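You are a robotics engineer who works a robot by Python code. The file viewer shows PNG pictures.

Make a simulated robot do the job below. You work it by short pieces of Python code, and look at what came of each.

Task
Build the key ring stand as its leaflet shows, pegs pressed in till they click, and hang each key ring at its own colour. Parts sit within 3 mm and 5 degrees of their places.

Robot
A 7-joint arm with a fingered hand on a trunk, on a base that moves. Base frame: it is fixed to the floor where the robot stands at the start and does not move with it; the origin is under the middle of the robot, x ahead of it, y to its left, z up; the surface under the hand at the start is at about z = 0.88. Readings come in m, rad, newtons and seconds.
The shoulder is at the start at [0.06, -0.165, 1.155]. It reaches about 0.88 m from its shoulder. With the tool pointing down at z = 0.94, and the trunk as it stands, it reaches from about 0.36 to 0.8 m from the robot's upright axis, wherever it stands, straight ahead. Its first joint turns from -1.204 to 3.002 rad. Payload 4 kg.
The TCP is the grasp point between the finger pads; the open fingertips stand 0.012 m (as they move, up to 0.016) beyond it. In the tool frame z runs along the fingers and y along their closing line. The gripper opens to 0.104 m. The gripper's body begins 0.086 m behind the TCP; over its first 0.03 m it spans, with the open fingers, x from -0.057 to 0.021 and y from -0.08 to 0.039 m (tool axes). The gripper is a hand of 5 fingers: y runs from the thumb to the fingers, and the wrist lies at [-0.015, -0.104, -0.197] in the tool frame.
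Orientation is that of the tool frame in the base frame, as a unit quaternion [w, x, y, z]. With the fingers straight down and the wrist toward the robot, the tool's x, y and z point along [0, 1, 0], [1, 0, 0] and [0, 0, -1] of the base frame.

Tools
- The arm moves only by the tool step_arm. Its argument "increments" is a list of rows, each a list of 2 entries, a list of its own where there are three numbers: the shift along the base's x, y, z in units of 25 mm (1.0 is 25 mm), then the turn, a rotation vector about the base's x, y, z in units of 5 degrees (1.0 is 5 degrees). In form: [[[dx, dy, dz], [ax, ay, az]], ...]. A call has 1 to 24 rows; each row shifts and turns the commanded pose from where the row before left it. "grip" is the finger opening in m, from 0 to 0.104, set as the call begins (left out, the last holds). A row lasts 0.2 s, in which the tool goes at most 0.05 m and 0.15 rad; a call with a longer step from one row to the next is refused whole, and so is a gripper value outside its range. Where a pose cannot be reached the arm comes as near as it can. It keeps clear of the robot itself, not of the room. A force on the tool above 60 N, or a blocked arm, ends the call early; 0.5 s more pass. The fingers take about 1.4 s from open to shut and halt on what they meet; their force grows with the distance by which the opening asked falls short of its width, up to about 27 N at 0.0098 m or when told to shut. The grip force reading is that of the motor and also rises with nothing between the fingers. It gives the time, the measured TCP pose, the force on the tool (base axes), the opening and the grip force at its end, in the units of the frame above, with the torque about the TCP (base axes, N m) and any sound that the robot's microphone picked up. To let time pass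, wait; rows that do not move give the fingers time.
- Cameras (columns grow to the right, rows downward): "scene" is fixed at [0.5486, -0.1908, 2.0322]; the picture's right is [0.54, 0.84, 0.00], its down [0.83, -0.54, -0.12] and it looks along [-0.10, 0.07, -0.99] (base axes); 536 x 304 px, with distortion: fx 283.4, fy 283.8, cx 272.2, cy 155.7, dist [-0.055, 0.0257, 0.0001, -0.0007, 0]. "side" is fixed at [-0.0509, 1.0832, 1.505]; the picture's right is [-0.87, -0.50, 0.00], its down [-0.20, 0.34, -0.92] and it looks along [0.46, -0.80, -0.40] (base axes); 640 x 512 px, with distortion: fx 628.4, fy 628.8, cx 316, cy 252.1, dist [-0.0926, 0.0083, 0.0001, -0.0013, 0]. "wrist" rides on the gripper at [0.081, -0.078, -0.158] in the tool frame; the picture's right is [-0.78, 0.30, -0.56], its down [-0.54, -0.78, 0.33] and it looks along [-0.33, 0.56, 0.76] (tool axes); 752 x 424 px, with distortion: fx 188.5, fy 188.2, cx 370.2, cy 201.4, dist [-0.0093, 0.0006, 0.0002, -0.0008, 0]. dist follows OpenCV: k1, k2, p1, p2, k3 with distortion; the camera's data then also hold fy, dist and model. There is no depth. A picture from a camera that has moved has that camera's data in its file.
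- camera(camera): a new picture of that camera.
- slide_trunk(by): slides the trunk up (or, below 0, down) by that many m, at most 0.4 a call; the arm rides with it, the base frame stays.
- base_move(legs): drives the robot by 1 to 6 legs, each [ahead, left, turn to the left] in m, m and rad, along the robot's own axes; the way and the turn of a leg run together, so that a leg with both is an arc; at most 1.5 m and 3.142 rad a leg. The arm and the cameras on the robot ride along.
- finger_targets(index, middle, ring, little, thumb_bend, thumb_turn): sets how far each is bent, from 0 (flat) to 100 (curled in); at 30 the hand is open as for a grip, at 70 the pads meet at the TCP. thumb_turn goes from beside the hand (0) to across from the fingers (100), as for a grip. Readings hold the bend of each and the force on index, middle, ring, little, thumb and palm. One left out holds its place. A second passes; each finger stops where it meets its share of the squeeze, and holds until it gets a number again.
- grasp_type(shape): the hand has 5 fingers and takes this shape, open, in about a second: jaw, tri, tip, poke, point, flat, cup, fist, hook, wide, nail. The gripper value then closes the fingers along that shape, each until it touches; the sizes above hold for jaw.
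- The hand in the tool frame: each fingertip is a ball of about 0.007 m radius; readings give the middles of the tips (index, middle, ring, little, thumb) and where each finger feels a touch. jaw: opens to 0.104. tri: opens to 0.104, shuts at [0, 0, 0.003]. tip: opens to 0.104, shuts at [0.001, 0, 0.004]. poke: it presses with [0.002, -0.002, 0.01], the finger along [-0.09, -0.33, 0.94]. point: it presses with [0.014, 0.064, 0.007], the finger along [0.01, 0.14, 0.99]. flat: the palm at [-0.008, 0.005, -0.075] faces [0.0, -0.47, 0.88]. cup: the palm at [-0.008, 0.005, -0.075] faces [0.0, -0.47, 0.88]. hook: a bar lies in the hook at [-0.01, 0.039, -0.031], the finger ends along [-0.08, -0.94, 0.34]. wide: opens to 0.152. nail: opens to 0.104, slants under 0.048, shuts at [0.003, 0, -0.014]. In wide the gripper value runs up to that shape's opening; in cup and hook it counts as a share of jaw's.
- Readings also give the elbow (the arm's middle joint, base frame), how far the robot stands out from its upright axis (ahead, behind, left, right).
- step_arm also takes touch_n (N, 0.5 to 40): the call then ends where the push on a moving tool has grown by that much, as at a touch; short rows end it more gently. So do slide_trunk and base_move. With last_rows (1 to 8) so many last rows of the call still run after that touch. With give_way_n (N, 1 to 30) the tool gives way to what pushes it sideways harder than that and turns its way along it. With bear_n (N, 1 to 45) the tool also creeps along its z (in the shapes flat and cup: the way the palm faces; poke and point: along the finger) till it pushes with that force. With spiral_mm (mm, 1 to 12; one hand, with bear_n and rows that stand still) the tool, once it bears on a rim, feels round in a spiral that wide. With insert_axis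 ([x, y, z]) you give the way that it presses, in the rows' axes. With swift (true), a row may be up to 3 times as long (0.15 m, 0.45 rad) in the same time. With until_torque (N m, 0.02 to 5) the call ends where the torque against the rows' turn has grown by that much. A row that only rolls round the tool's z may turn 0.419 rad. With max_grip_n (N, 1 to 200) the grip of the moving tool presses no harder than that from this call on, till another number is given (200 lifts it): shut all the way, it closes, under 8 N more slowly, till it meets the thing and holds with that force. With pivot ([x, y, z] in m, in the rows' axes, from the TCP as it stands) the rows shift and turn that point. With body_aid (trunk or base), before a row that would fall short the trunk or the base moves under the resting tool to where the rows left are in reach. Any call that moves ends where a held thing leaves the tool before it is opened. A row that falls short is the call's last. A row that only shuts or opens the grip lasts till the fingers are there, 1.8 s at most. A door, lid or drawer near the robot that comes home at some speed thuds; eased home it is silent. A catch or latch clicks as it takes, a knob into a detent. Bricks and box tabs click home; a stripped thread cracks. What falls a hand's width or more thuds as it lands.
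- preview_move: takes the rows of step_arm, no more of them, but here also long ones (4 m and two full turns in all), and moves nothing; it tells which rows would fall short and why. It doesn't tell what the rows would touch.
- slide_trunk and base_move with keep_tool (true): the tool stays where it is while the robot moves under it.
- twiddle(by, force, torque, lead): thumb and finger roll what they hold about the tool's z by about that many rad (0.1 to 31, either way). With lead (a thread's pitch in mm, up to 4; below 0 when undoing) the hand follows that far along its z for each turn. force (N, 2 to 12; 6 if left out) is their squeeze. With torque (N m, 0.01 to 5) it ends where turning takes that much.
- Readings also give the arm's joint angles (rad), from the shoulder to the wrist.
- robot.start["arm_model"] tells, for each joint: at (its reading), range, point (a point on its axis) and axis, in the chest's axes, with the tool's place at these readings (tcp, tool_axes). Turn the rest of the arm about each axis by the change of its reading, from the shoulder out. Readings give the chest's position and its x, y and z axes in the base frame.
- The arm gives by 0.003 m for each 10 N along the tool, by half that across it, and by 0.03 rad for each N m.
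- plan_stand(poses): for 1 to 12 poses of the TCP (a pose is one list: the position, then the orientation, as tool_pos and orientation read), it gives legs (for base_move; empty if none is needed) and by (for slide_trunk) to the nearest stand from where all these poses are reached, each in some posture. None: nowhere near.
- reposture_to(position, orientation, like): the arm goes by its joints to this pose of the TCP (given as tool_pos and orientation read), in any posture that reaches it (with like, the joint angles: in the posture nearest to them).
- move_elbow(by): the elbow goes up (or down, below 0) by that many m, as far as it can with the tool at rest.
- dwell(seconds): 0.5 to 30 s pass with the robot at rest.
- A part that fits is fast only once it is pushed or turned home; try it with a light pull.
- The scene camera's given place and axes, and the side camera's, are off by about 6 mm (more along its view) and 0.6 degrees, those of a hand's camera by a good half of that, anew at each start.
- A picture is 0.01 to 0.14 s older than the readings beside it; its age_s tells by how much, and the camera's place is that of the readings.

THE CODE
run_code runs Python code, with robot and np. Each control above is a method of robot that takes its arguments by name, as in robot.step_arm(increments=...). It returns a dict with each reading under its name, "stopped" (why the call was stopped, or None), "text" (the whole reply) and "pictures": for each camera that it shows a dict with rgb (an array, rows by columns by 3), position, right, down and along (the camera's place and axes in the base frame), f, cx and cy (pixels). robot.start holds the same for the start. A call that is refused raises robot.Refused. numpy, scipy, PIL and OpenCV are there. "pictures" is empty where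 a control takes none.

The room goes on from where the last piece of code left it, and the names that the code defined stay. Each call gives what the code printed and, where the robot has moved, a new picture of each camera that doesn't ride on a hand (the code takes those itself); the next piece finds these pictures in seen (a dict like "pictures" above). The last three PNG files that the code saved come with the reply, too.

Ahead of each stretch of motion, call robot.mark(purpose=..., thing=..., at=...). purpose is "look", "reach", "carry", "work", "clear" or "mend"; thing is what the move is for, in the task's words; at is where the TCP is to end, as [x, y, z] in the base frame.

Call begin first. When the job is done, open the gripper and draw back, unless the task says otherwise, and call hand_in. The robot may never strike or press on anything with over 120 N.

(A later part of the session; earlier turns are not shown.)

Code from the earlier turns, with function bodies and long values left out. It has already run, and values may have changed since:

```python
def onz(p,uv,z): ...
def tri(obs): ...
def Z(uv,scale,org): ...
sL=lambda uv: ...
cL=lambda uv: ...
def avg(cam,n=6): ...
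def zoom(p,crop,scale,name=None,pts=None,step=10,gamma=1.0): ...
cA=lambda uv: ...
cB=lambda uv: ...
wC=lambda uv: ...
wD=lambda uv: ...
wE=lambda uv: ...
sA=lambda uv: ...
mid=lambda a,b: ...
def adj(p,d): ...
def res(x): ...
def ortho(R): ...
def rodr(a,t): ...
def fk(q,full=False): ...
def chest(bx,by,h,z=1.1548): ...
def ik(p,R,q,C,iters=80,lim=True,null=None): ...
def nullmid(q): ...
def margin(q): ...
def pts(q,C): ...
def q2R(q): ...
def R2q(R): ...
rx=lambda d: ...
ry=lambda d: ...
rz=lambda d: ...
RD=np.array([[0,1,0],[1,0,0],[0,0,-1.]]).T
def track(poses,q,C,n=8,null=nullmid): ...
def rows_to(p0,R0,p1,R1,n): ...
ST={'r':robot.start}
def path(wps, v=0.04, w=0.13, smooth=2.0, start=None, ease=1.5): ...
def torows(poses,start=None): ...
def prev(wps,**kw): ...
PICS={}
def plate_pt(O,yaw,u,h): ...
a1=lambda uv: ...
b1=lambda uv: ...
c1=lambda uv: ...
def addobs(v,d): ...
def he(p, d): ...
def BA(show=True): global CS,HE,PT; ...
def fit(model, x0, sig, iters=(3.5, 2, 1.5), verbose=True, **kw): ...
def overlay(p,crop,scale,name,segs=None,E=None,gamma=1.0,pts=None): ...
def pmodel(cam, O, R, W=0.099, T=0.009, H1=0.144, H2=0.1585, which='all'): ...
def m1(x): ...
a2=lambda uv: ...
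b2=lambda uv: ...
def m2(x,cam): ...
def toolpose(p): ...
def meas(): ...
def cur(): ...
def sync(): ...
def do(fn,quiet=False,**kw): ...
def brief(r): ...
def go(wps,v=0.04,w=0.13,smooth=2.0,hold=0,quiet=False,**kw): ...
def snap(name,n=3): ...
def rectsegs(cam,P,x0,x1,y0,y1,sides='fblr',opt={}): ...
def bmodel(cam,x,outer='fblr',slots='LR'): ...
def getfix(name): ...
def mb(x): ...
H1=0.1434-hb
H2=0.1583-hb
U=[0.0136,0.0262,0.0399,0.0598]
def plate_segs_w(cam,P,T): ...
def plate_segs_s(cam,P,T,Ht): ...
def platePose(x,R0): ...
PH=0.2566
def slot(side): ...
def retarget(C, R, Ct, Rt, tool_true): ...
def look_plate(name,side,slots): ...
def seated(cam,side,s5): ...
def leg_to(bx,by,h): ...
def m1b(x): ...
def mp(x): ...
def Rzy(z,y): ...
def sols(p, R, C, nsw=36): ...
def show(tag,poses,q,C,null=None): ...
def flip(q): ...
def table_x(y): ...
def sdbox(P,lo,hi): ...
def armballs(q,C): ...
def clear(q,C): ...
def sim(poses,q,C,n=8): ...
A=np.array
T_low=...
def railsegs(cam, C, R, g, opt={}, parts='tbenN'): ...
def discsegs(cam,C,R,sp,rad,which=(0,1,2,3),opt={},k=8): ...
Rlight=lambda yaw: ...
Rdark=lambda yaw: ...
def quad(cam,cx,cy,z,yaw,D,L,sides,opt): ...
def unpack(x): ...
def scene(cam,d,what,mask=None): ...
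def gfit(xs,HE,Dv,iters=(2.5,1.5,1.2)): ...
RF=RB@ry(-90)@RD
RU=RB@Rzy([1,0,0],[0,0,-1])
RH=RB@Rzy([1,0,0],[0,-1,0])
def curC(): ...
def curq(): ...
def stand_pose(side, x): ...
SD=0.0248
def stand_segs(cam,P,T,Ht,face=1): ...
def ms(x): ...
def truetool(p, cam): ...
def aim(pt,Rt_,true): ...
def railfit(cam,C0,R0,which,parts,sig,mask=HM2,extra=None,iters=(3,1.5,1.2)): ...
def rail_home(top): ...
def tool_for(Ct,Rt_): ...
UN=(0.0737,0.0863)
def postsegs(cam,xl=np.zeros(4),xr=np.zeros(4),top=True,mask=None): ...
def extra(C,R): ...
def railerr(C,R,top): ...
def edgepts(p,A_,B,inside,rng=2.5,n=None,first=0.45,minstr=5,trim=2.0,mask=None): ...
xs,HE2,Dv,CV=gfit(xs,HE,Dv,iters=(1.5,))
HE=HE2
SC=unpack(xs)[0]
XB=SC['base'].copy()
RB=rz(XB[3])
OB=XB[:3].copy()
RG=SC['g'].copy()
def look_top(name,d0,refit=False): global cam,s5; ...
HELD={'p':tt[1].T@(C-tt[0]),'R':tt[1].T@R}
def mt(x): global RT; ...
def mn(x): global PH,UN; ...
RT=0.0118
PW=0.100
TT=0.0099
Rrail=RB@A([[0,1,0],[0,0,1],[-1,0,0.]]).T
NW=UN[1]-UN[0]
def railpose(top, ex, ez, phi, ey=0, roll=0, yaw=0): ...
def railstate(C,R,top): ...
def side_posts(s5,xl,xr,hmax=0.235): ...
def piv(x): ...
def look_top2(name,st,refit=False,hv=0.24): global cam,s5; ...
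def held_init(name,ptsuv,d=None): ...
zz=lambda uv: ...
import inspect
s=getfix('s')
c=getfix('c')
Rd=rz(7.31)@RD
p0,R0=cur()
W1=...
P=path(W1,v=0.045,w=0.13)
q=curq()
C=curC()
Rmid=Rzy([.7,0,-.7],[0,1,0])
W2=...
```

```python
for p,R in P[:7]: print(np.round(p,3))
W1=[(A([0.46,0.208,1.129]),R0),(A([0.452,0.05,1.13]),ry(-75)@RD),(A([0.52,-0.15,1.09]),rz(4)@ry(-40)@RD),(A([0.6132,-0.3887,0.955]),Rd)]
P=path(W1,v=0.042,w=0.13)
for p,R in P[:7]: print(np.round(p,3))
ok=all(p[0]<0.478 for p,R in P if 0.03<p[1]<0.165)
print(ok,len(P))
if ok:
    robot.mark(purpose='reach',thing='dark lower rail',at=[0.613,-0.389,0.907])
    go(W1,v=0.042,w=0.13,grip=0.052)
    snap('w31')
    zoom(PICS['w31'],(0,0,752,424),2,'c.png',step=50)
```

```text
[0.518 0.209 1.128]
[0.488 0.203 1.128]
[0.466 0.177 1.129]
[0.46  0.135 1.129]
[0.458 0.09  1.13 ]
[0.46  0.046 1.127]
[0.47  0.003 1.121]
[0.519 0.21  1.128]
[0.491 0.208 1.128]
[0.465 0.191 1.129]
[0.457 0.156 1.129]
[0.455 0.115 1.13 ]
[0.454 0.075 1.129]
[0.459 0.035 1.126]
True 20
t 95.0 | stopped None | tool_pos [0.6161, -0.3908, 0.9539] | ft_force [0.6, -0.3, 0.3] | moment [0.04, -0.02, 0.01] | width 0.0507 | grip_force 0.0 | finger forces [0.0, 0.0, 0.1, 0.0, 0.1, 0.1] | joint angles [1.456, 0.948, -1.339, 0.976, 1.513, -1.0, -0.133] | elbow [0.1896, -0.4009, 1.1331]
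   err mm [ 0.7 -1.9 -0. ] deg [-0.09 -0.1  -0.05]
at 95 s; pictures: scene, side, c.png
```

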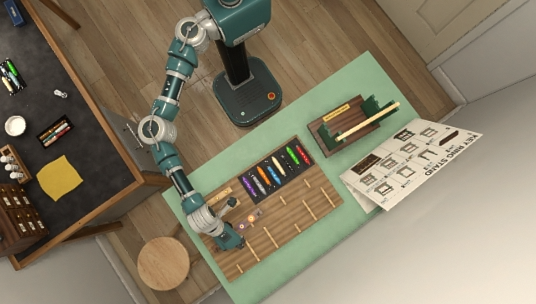

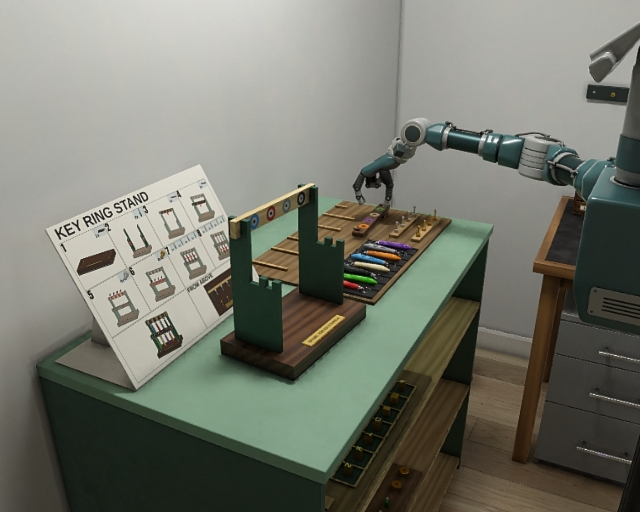

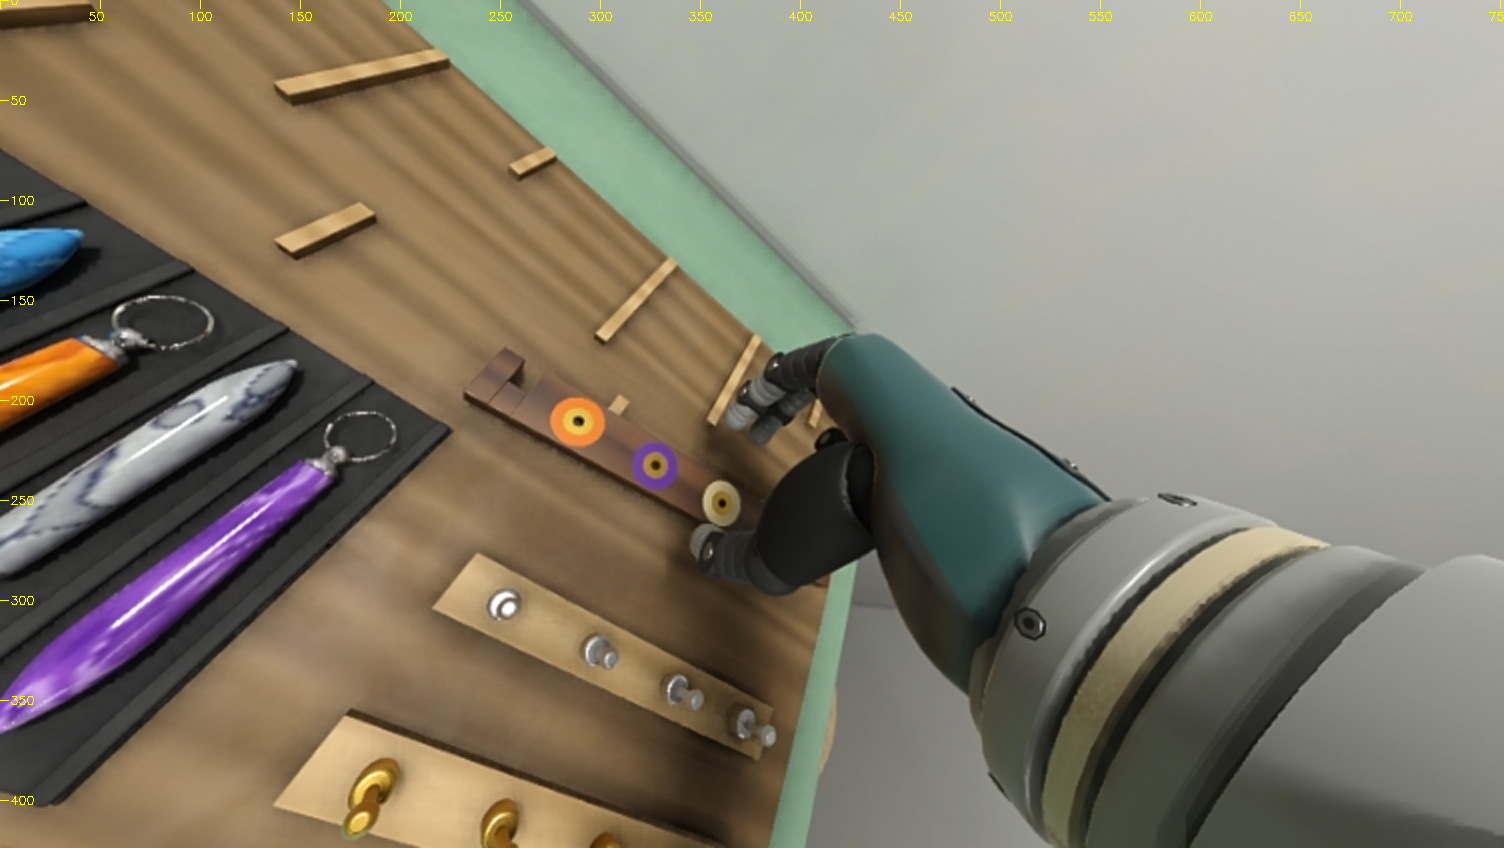

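```python
cam=he(PICS['w31'],HE)
C0=A([0.6132,-0.3887,0.9097]); R0d=Rdark(7.31)
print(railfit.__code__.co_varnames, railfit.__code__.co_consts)
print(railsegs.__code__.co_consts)
sg=railsegs(cam,C0,R0d,SC['g'])+discsegs(cam,C0,R0d,SC['g'][5],SC['g'][6],(1,2,3))
print(sg[0][1:])
overlay(cam,(210,150,430,310),6,'a.png',segs=sg)
zoom(PICS['w31'],(120,260,420,424),5,'b.png',step=20)
```

```text
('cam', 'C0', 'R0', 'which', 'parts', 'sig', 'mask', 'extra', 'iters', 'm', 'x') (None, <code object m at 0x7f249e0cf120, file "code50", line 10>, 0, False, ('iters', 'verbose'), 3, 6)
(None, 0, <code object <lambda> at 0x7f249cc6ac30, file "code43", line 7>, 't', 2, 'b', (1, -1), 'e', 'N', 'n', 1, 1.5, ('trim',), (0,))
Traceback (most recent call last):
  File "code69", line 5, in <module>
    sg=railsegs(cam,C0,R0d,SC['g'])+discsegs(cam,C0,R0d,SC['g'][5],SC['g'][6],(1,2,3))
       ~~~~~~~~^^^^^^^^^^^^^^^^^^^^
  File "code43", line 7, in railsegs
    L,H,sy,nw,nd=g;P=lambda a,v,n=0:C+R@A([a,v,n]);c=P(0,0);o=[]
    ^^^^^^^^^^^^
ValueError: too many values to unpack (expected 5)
at 95 s; pictures: none, as the robot has not moved
```

```python
print(RG)
G=SC['g'][:5]
sg=railsegs(cam,C0,R0d,G)+discsegs(cam,C0,R0d,SC['g'][5],SC['g'][6],(1,2,3))
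print(sg[0][1:])
overlay(cam,(210,150,430,310),6,'a.png',segs=sg)
zoom(PICS['w31'],(120,260,420,424),5,'b.png',step=20)
```

```text
[0.2431 0.03   0.1049 0.011  0.0151 0.048  0.0134]
(array([ 0.5829, -0.27  ,  0.9097]), array([ 0.6138, -0.5112,  0.9097]), array([ 0.6132, -0.3887,  0.9097]), {})
at 95 s; pictures: a.png, b.png
```

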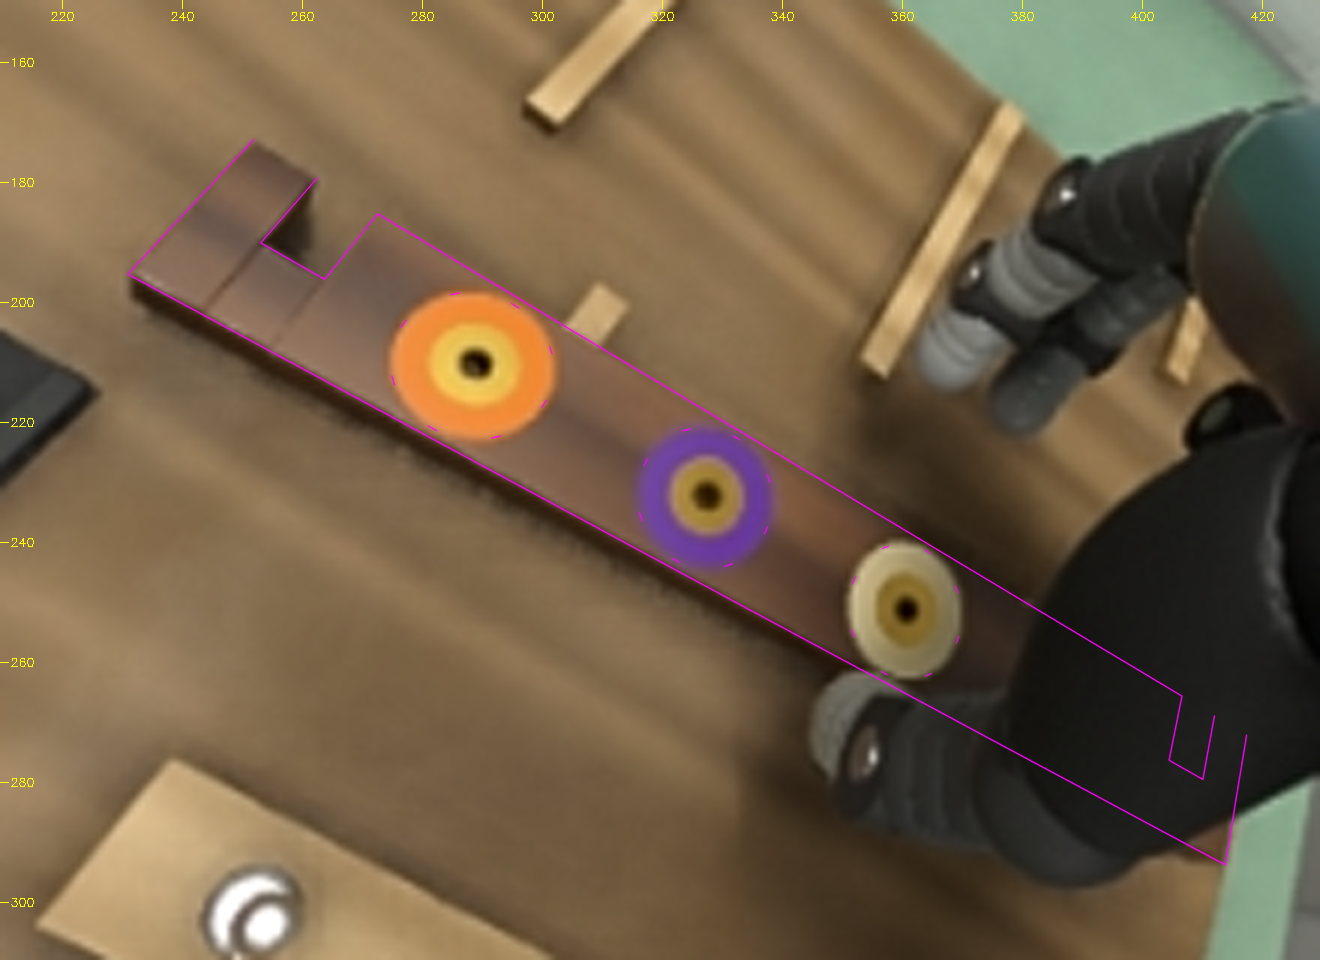

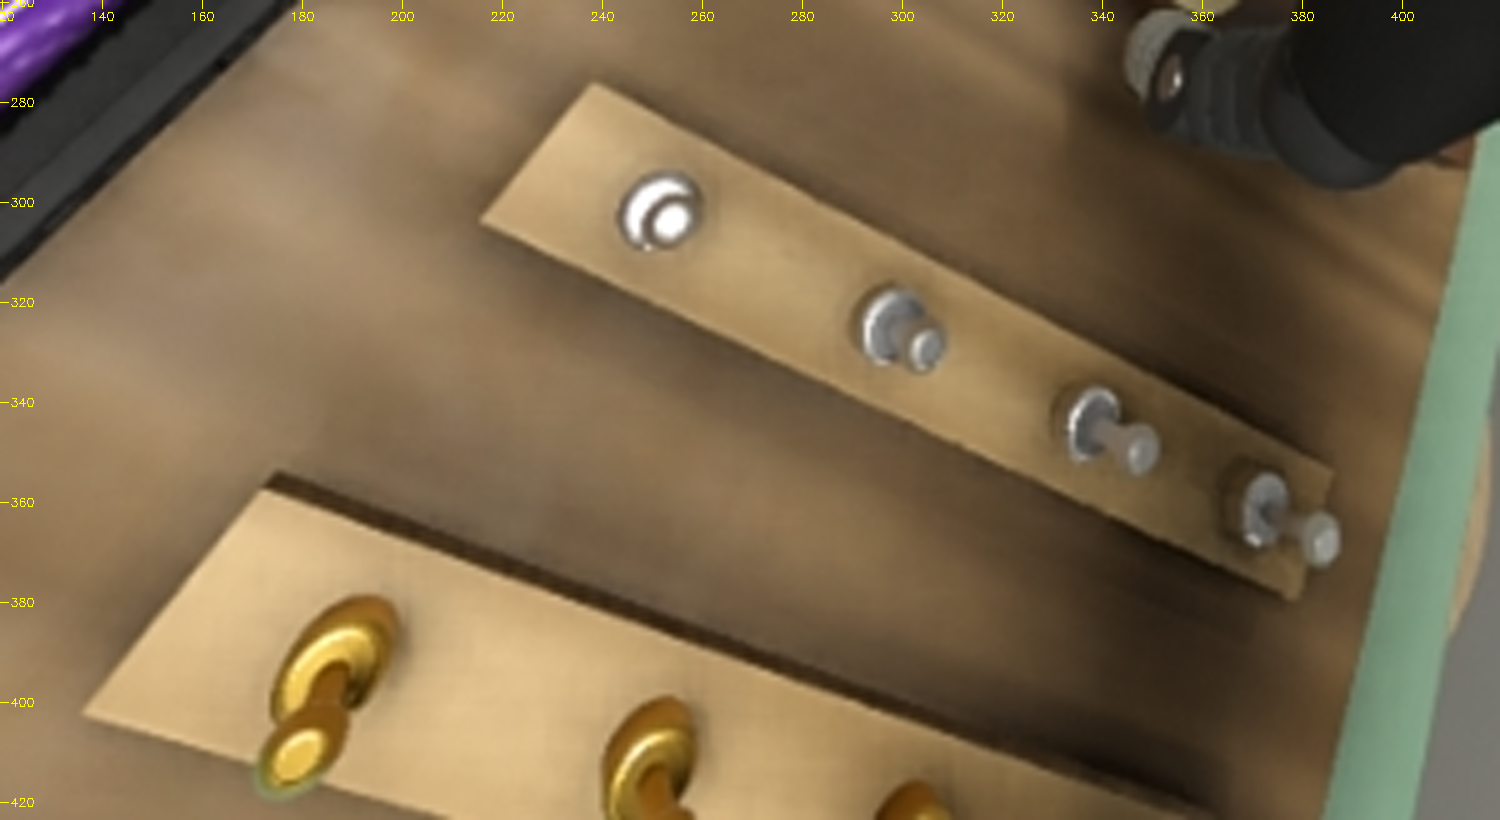

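```python
print(ST['r']['fingertips'])
go([(A([0.6128,-0.3875,0.9075]),Rd)],v=0.018,grip=0.043,touch_n=None) if False else go([(A([0.6128,-0.3875,0.9075]),Rd)],v=0.018,grip=0.043)
snap('w32')
print(ST['r']['fingertips'])
cam=he(PICS['w32'],HE)
sg=railsegs(cam,C0,R0d,G)+discsegs(cam,C0,R0d,SC['g'][5],SC['g'][6],(1,2,3))
overlay(cam,(180,130,430,310),6,'a.png',segs=sg)
r=ST['r']
if max(r['finger forces'])<1 and np.linalg.norm(r['ft_force'])<3:
    r=do('step_arm',increments=[[[0,0,0],[0,0,0]]],grip=0.015)
    print(r['fingertips'],r['finger forces'],r['bend'])
    snap('w33')
    cam=he(PICS['w33'],HE)
    overlay(cam,(180,130,430,310),6,'b.png',segs=sg)
zoom(PICS['w32'],(0,0,752,424),2,'c.png',step=50)
```

```text
[[0.0079, 0.0328, 0.004], [-0.0081, 0.0335, 0.0037], [-0.0248, -0.0078, -0.0541], [-0.0365, -0.0081, -0.0613], [0.0002, -0.0344, 0.0025]]
t 96.9 | stopped None | tool_pos [0.6145, -0.3867, 0.9052] | ft_force [0.2, 0.0, -0.6] | moment [-0.02, 0.03, 0.03] | width 0.0431 | grip_force 0.0 | finger forces [0.0, 0.0, 0.0, 0.0, 0.0, 0.0] | joint angles [1.361, 0.939, -1.328, 0.969, 1.51, -0.915, -0.141] | elbow [0.1887, -0.3964, 1.1123]
   err mm [ 1.1 -0.7  0.4] deg [ 0.06 -0.09 -0.08]
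[[0.0085, 0.0287, 0.0038], [-0.0096, 0.0275, 0.0041], [-0.0248, -0.0078, -0.0541], [-0.0365, -0.0081, -0.0613], [0.0001, -0.0303, 0.0027]]
t 98.3 | stopped None | tool_pos [0.6145, -0.3866, 0.905] | ft_force [0.0, 0.3, -0.5] | moment [0.02, -0.02, 0.02] | width 0.0223 | grip_force 24.1 | finger forces [13.0, 12.7, 0.0, 0.1, 25.5, 0.1] | joint angles [1.361, 0.939, -1.328, 0.969, 1.51, -0.915, -0.14] | elbow [0.1887, -0.3964, 1.1123]
    mean force : [0.11, 0.05, 0.15]
    touch : [[0.0081, 0.0159, 0.0036], [-0.0086, 0.0148, 0.0037], None, None, [0.0, -0.0154, 0.0027]]
[[0.0079, 0.0191, 0.0038], [-0.009, 0.019, 0.0039], [-0.0251, -0.007, -0.0607], [-0.0356, -0.0076, -0.0659], [0.0003, -0.0202, 0.0028]] [13.0, 12.7, 0.0, 0.1, 25.5, 0.1] [61.0, 61.0, 99.0, 100.0, 60.0, 100.0]
at 98 s; pictures: scene, side, a.png, b.png, c.png
```

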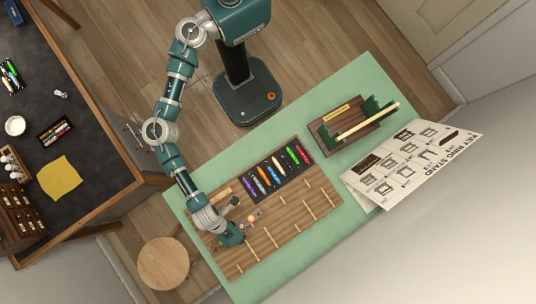

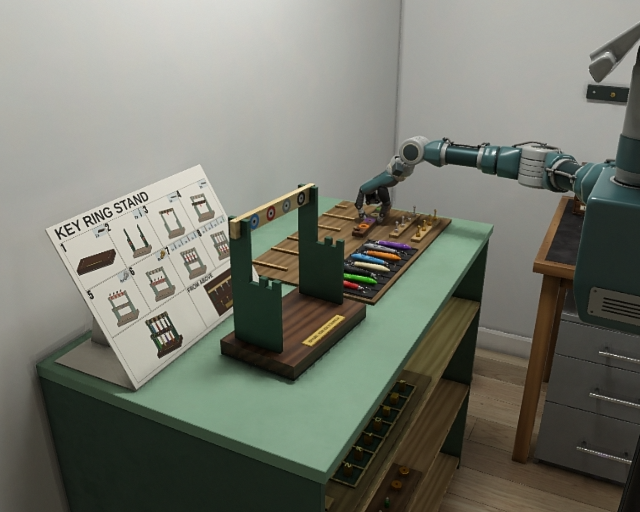

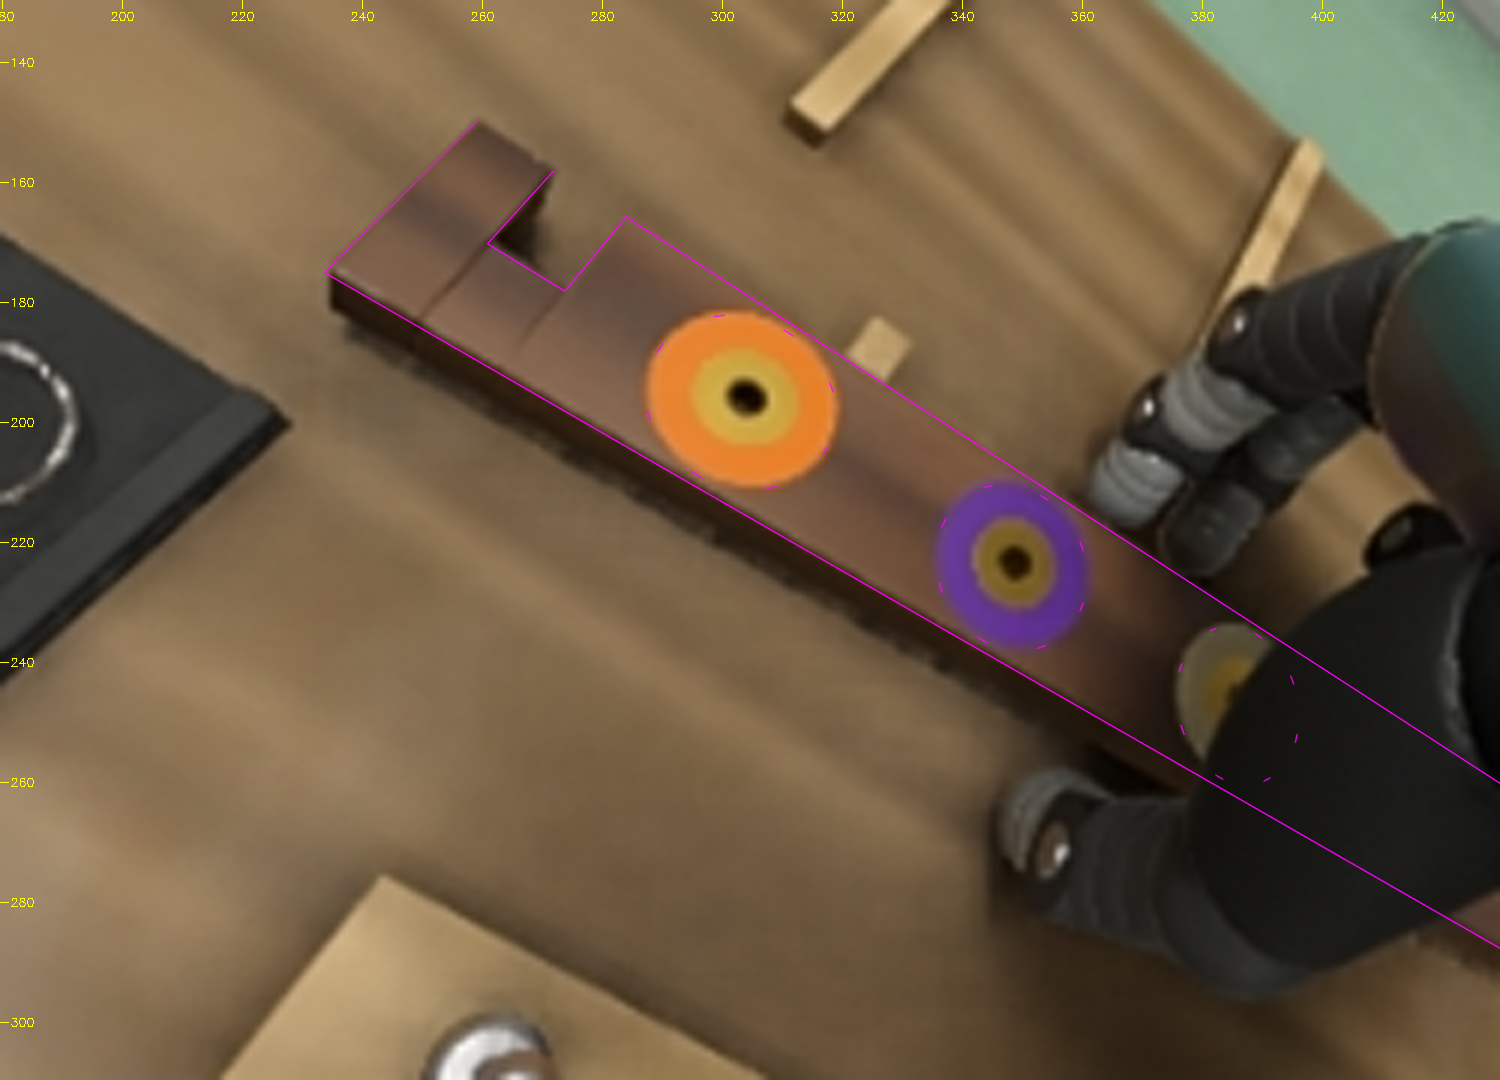

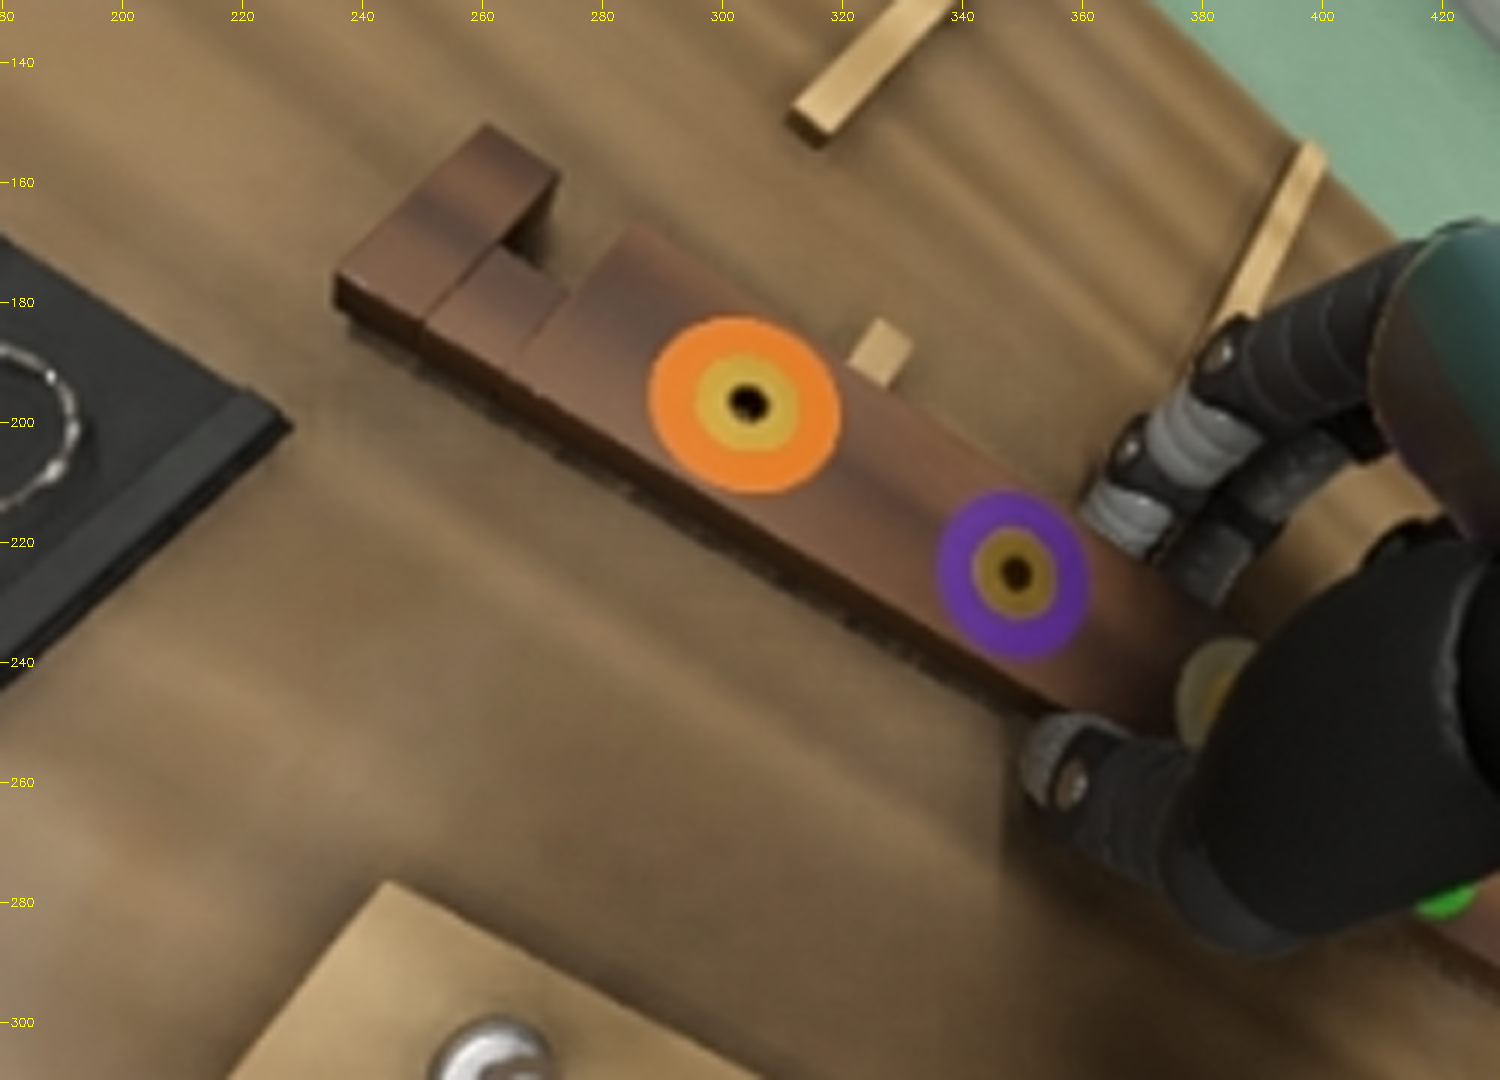

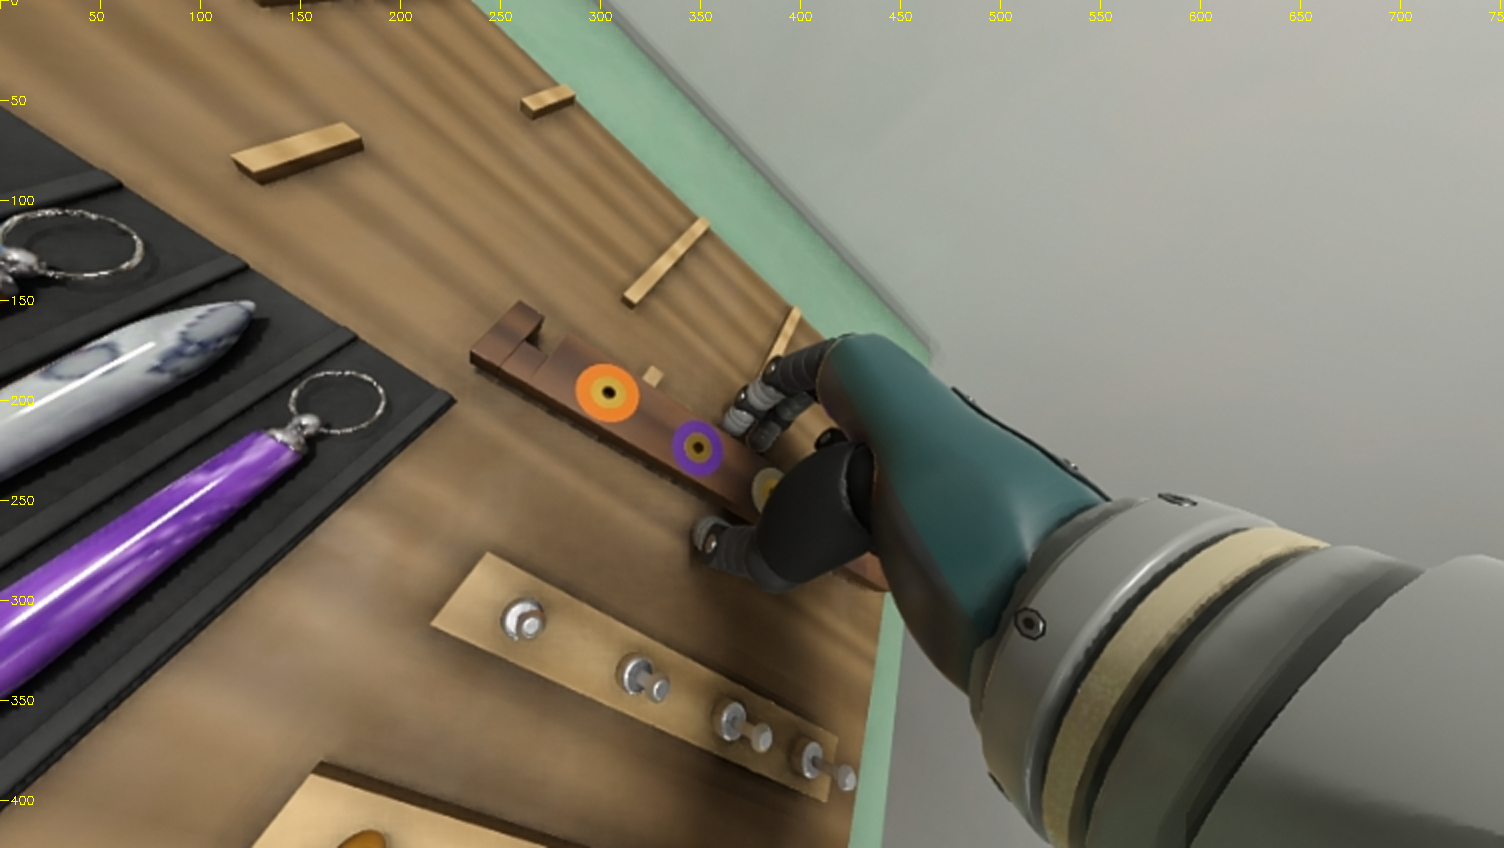

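```python
from PIL import Image
def maskshow(p,m,name):
    im=p['rgb'].astype(float).copy(); im[m>0]=im[m>0]*0.5+A([100,0,0]); Image.fromarray(im.clip(0,255).astype(np.uint8)).resize((1504,848)).save(name)
import cv2
HT=np.zeros((424,752),np.uint8)
cv2.fillPoly(HT,[np.array([(358,215),(366,198),(380,182),(392,172),(415,164),(440,164),(480,190),(560,246),(600,256),(752,272),(752,424),(515,424),(488,385),(484,350),(455,320),(436,280),(410,290),(398,300),(380,298),(370,288),(354,280),(347,268),(349,258),(360,253),(376,258),(380,248),(390,234),(382,234),(370,228)],np.int32)],1)
HT=cv2.dilate(HT,np.ones((3,3),np.uint8))
cam=he(PICS['w33'],HE)
out=railfit(cam,C0,R0d,(2,3),'tbenN',[0.003]*3+[0.05]*3,mask=HT)
print(out)
Cw,Rw=out[0],out[1]
pt,Rt_=toolpose(PICS['w33'])
HELD['p']=Rt_.T@(Cw-pt); HELD['R']=Rt_.T@Rw
print(HELD)
sg=railsegs(cam,Cw,Rw,G)+discsegs(cam,Cw,Rw,SC['g'][5],SC['g'][6],(0,1,2,3))
overlay(cam,(220,130,460,310),6,'a.png',segs=sg)
maskshow(PICS['w33'],HT,'b.png')
print(PW,PH,TT,U,UN,H1,H2,SD,NW,RT,XB)
print(tool_for(rail_home(False),Rrail))
```

```text
(array([ 0.6121, -0.3895,  0.9087]), array([[ 0.116 , -0.9931,  0.0169],
       [-0.9931, -0.1163, -0.0152],
       [-0.0171,  0.015 ,  0.9997]]))
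{'p': array([-0.0012, -0.0019, -0.0011]), 'R': array([[-0.9998,  0.0097, -0.0164],
       [-0.01  , -0.9998,  0.0164],
       [ 0.0163, -0.0166, -0.9997]])}
0.1 0.2566001474461067 0.0099 [0.0136, 0.0262, 0.0399, 0.0599] (np.float64(0.07345698129978467), np.float64(0.08639974347618691)) 0.1458244676243139 0.1607244676243139 0.0248 0.012942762176402237 0.0118 [ 0.4912  0.2038  0.9136 -2.2821  0.16    0.2591  0.0121  0.1012  0.0111  0.1047]
(array([0.4683, 0.2035, 1.0326]), array([[-0.0234, -0.0168,  0.9996],
       [-0.9997, -0.0093, -0.0236],
       [ 0.0097, -0.9998, -0.0166]]))
at 98 s; pictures: a.png, b.png
```

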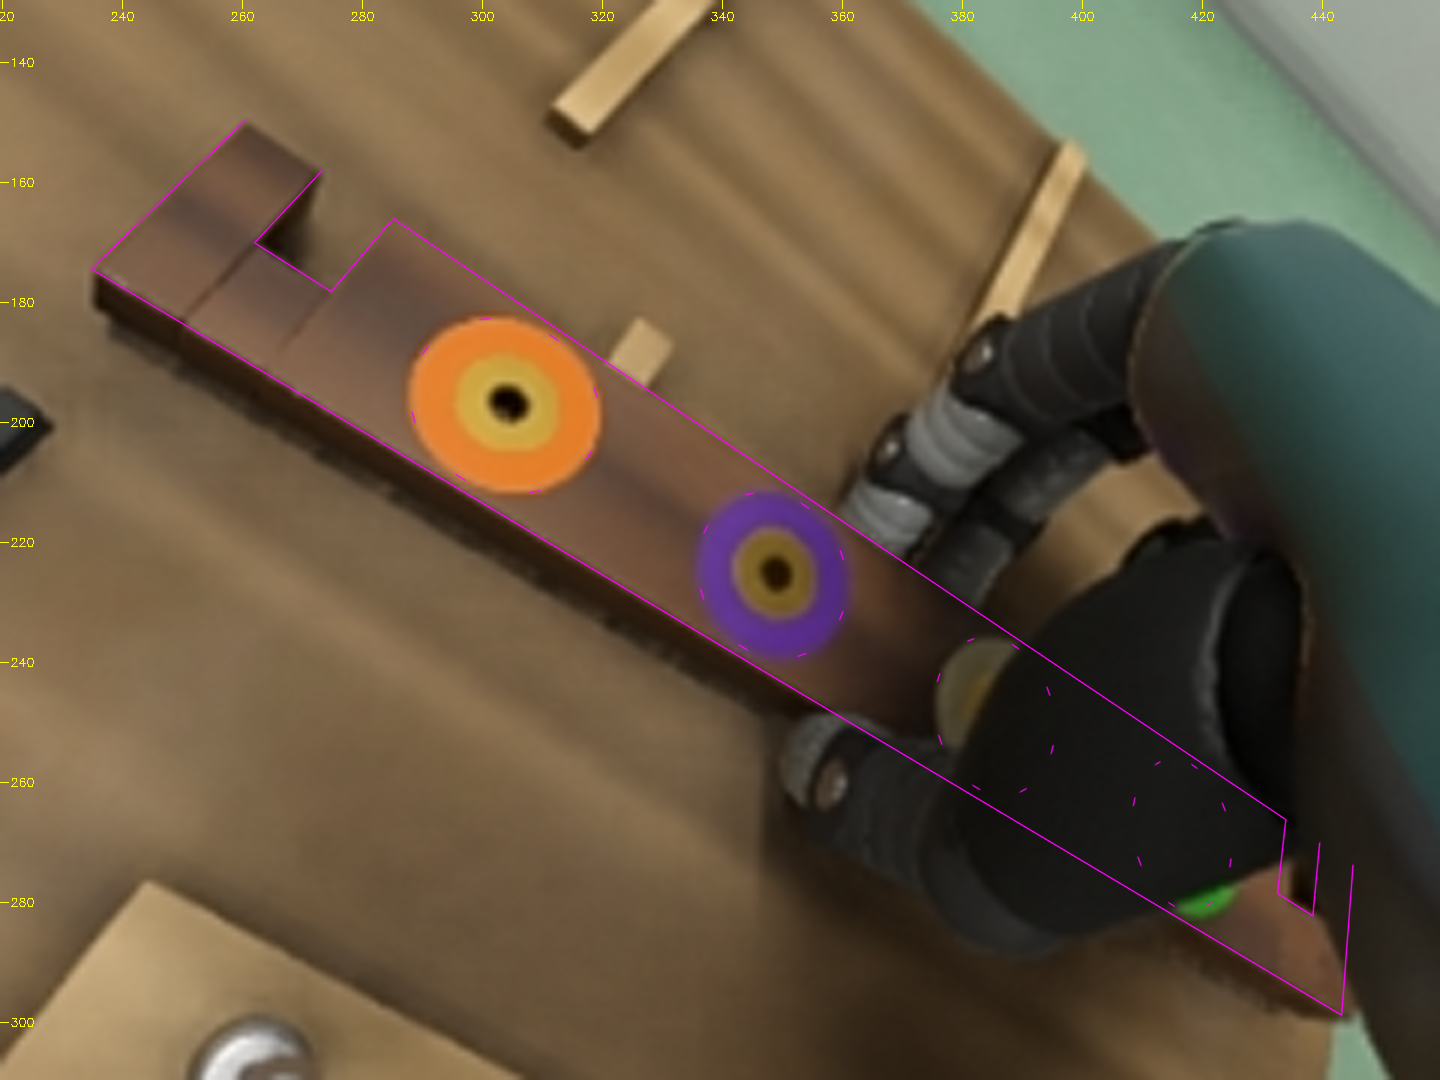

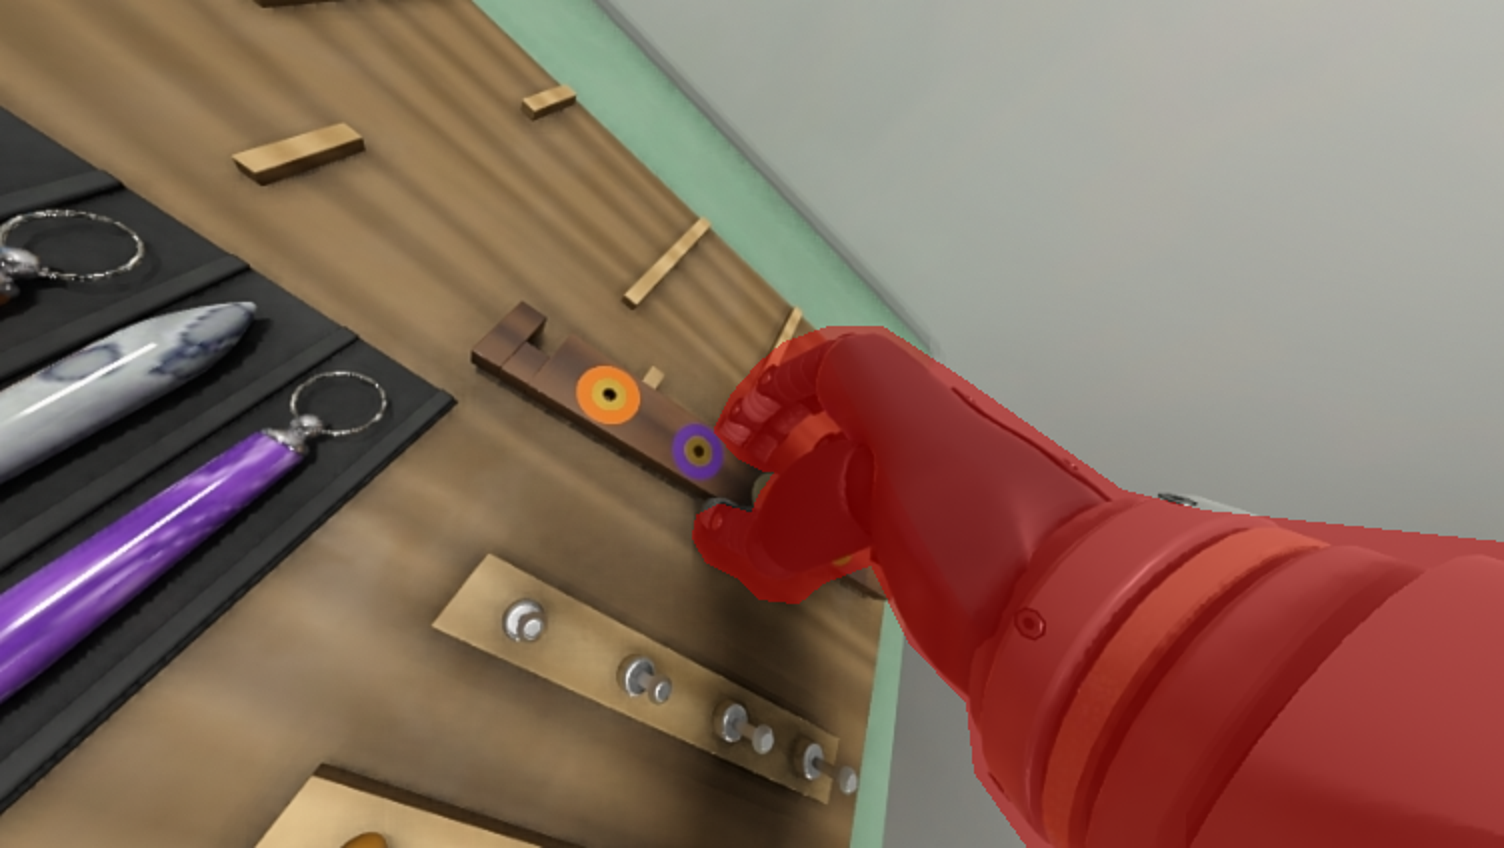

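```python
def boxd(P,c,R,h):
    d=np.abs((P-c)@R)-h
    return np.linalg.norm(np.maximum(d,0),axis=-1)+np.minimum(d.max(-1),0)
def standboxes(lower=False,toprail=True):
    B=[]
    z0=OB[2]-SD
    for sy in (1,-1):
        def bx(u0,u1,h0,h1):
            c=OB+RB@A([XB[6]-0.05+(u0+u1)/2,sy*XB[9],-SD+(h0+h1)/2]); return (c,RB,A([(u1-u0)/2,TT/2,(h1-h0)/2]))
        B+= [bx(0,0.1,0,H1),bx(0,U[0],0,H2),bx(U[1],U[2],0,H2),bx(U[3],0.1,0,PH)]
    B.append((OB-A([0,0,0.015]),RB,A([0.08,0.13,0.015])))
    if toprail: B.append((rail_home(True)+RB@A([RT/2,0,0]),RB,A([RT/2,0.1216,0.015])))
    if lower: B.append((rail_home(False)+RB@A([RT/2,0,0]),RB,A([RT/2,0.1216,0.015])))
    return B
RP=A([[a,v,n] for a in np.linspace(-0.1216,0.1216,25) for v in(-0.015,0.015) for n in(0,-RT)])
def railclear(p,R):
    Pw=p+(R@(HELD['p'][:,None]+HELD['R']@RP.T)).T
    return min(boxd(Pw,*b).min() for b in standboxes()), Pw[:,2].min()
ph,Rh=tool_for(rail_home(False)+A([0,0,0.038]),Rrail)
p0,R0=cur()
W2=[(p0+A([0,0,0.035]),R0,0.6),(A([0.60,-0.37,1.0]),R0),(A([0.48,-0.17,1.09]),Rmid),(A([0.44,0.0,1.09]),RU),(A([0.462,0.19,1.085]),Rh),(ph,Rh,0.6)]
P=path(W2,v=0.04,w=0.125)
print(len(P))
for p,R in P: print(np.round(p,3),np.round(railclear(p,R),3))
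o=sim([(p0,R0)]+P,curq(),curC(),n=2); print(o[0][-1],o[1:])
```

```text
38
[ 0.613 -0.388  0.914] [0.34  0.901]
[ 0.612 -0.387  0.931] [0.339 0.918]
[ 0.608 -0.381  0.961] [0.335 0.948]
[ 0.6  -0.37  0.99] [0.328 0.979]
[ 0.592 -0.356  1.006] [0.317 0.991]
[ 0.583 -0.341  1.013] [0.305 0.991]
[ 0.573 -0.326  1.02 ] [0.295 0.991]
[ 0.564 -0.311  1.027] [0.286 0.99 ]
[ 0.555 -0.295  1.034] [0.279 0.99 ]
[ 0.546 -0.28   1.04 ] [0.272 0.989]
[ 0.537 -0.265  1.047] [0.267 0.989]
[ 0.528 -0.25   1.054] [0.262 0.989]
[ 0.519 -0.235  1.061] [0.258 0.99 ]
[ 0.51  -0.219  1.068] [0.255 0.991]
[ 0.501 -0.204  1.075] [0.253 0.992]
[ 0.491 -0.189  1.081] [0.25  0.995]
[ 0.483 -0.174  1.087] [0.244 0.997]
[ 0.478 -0.161  1.09 ] [0.222 0.995]
[ 0.475 -0.149  1.09 ] [0.199 0.992]
[ 0.472 -0.137  1.09 ] [0.173 0.991]
[ 0.469 -0.124  1.09 ] [0.149 0.992]
[ 0.466 -0.112  1.09 ] [0.125 0.994]
[ 0.464 -0.1    1.09 ] [0.101 0.997]
[ 0.461 -0.088  1.09 ] [0.079 1.003]
[ 0.458 -0.076  1.09 ] [0.06  1.009]
[ 0.455 -0.063  1.09 ] [0.044 1.017]
[ 0.452 -0.051  1.09 ] [0.036 1.027]
[ 0.449 -0.039  1.09 ] [0.03  1.037]
[ 0.446 -0.027  1.09 ] [0.032 1.048]
[ 0.443 -0.015  1.09 ] [0.041 1.061]
[0.442 0.002 1.09 ] [0.032 1.071]
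[0.444 0.032 1.089] [0.027 1.075]
[0.448 0.07  1.088] [0.026 1.074]
[0.453 0.109 1.087] [0.024 1.074]
[0.457 0.148 1.086] [0.023 1.073]
[0.462 0.181 1.082] [0.019 1.069]
[0.466 0.199 1.075] [0.012 1.062]
[0.468 0.203 1.071] [0.008 1.058]
[ 1.7475 -0.0698 -1.6474  1.6928  0.8488 -1.6667 -1.371 ] (np.float64(7.876352448074627e-05), np.float64(0.24263841997502045), np.float64(0.8819442964121974), array([0.1265, 0.1077, 0.1401]))
at 98 s; pictures: none, as the robot has not moved
```

```python
ph,Rh=tool_for(rail_home(False)+A([0,0,0.046]),Rrail)
W2=[(p0+A([0,0,0.035]),R0,0.6),(A([0.60,-0.37,1.0]),R0),(A([0.48,-0.17,1.095]),Rmid),(A([0.44,0.0,1.10]),RU),(A([0.462,0.19,1.095]),Rh),(ph,Rh,0.6)]
robot.mark(purpose='carry',thing='dark lower rail',at=np.round(tool_for(rail_home(False),Rrail)[0],3).tolist())
go(W2,v=0.04,w=0.135)
print(ST['r']['fingertips'],ST['r']['touch'] if 'touch' in ST['r'] else None)
snap('w34'); PICS['s34']=getfix('s')
cam=he(PICS['w34'],HE); pt,Rt_=toolpose(PICS['w34'])
Cw=pt+Rt_@HELD['p']; Rw=Rt_@HELD['R']
sg=railsegs(cam,Cw,Rw,G)+discsegs(cam,Cw,Rw,SC['g'][5],SC['g'][6],(0,1,2,3))
overlay(cam,(160,100,500,360),4.5,'a.png',segs=sg+postsegs(cam,top=False),gamma=0.8)
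zoom(PICS['w34'],(0,0,752,424),2,'c.png',step=50)
zoom(PICS['s34'],(200,170,400,370),6,'b.png',step=20,gamma=0.7)
```

```text
t 102.4 | stopped None | tool_pos [0.4776, -0.1466, 1.095] | ft_force [-0.4, 0.3, -1.1] | moment [0.0, 0.01, 0.01] | width 0.0222 | grip_force 20.4 | finger forces [10.4, 8.8, 0.0, 0.0, 19.0, 0.0] | joint angles [1.513, 1.182, -1.194, 2.011, 1.607, -0.988, -1.171] | elbow [0.1251, -0.4391, 1.1546]
    touch : [[0.0095, 0.0138, 0.0037], [-0.009, 0.0143, 0.004], None, None, [0.0, -0.0163, 0.0021]]
t 106.9 | stopped None | tool_pos [0.4673, 0.2047, 1.0793] | ft_force [0.0, 1.3, -0.7] | moment [0.01, 0.01, 0.0] | width 0.022 | grip_force 20.0 | finger forces [9.8, 9.4, 0.0, 0.0, 18.8, 0.0] | joint angles [1.772, -0.068, -1.634, 1.702, 0.873, -1.677, -1.37] | elbow [0.3053, -0.0922, 1.2151]
    touch : [[0.008, 0.014, 0.0037], [-0.0074, 0.0146, 0.0046], None, None, [0.0, -0.0154, 0.0029]]
   err mm [-2.6 -0.5  2.7] deg [ 0.04  0.01 -0.1 ]
[[0.008, 0.0177, 0.0036], [-0.008, 0.0187, 0.004], [-0.0255, -0.0048, -0.0673], [-0.0375, -0.0048, -0.0711], [0.0002, -0.0215, 0.0031]] [[0.008, 0.014, 0.0037], [-0.0074, 0.0146, 0.0046], None, None, [0.0, -0.0154, 0.0029]]
at 107 s; pictures: scene, side, a.png, c.png, b.png
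```

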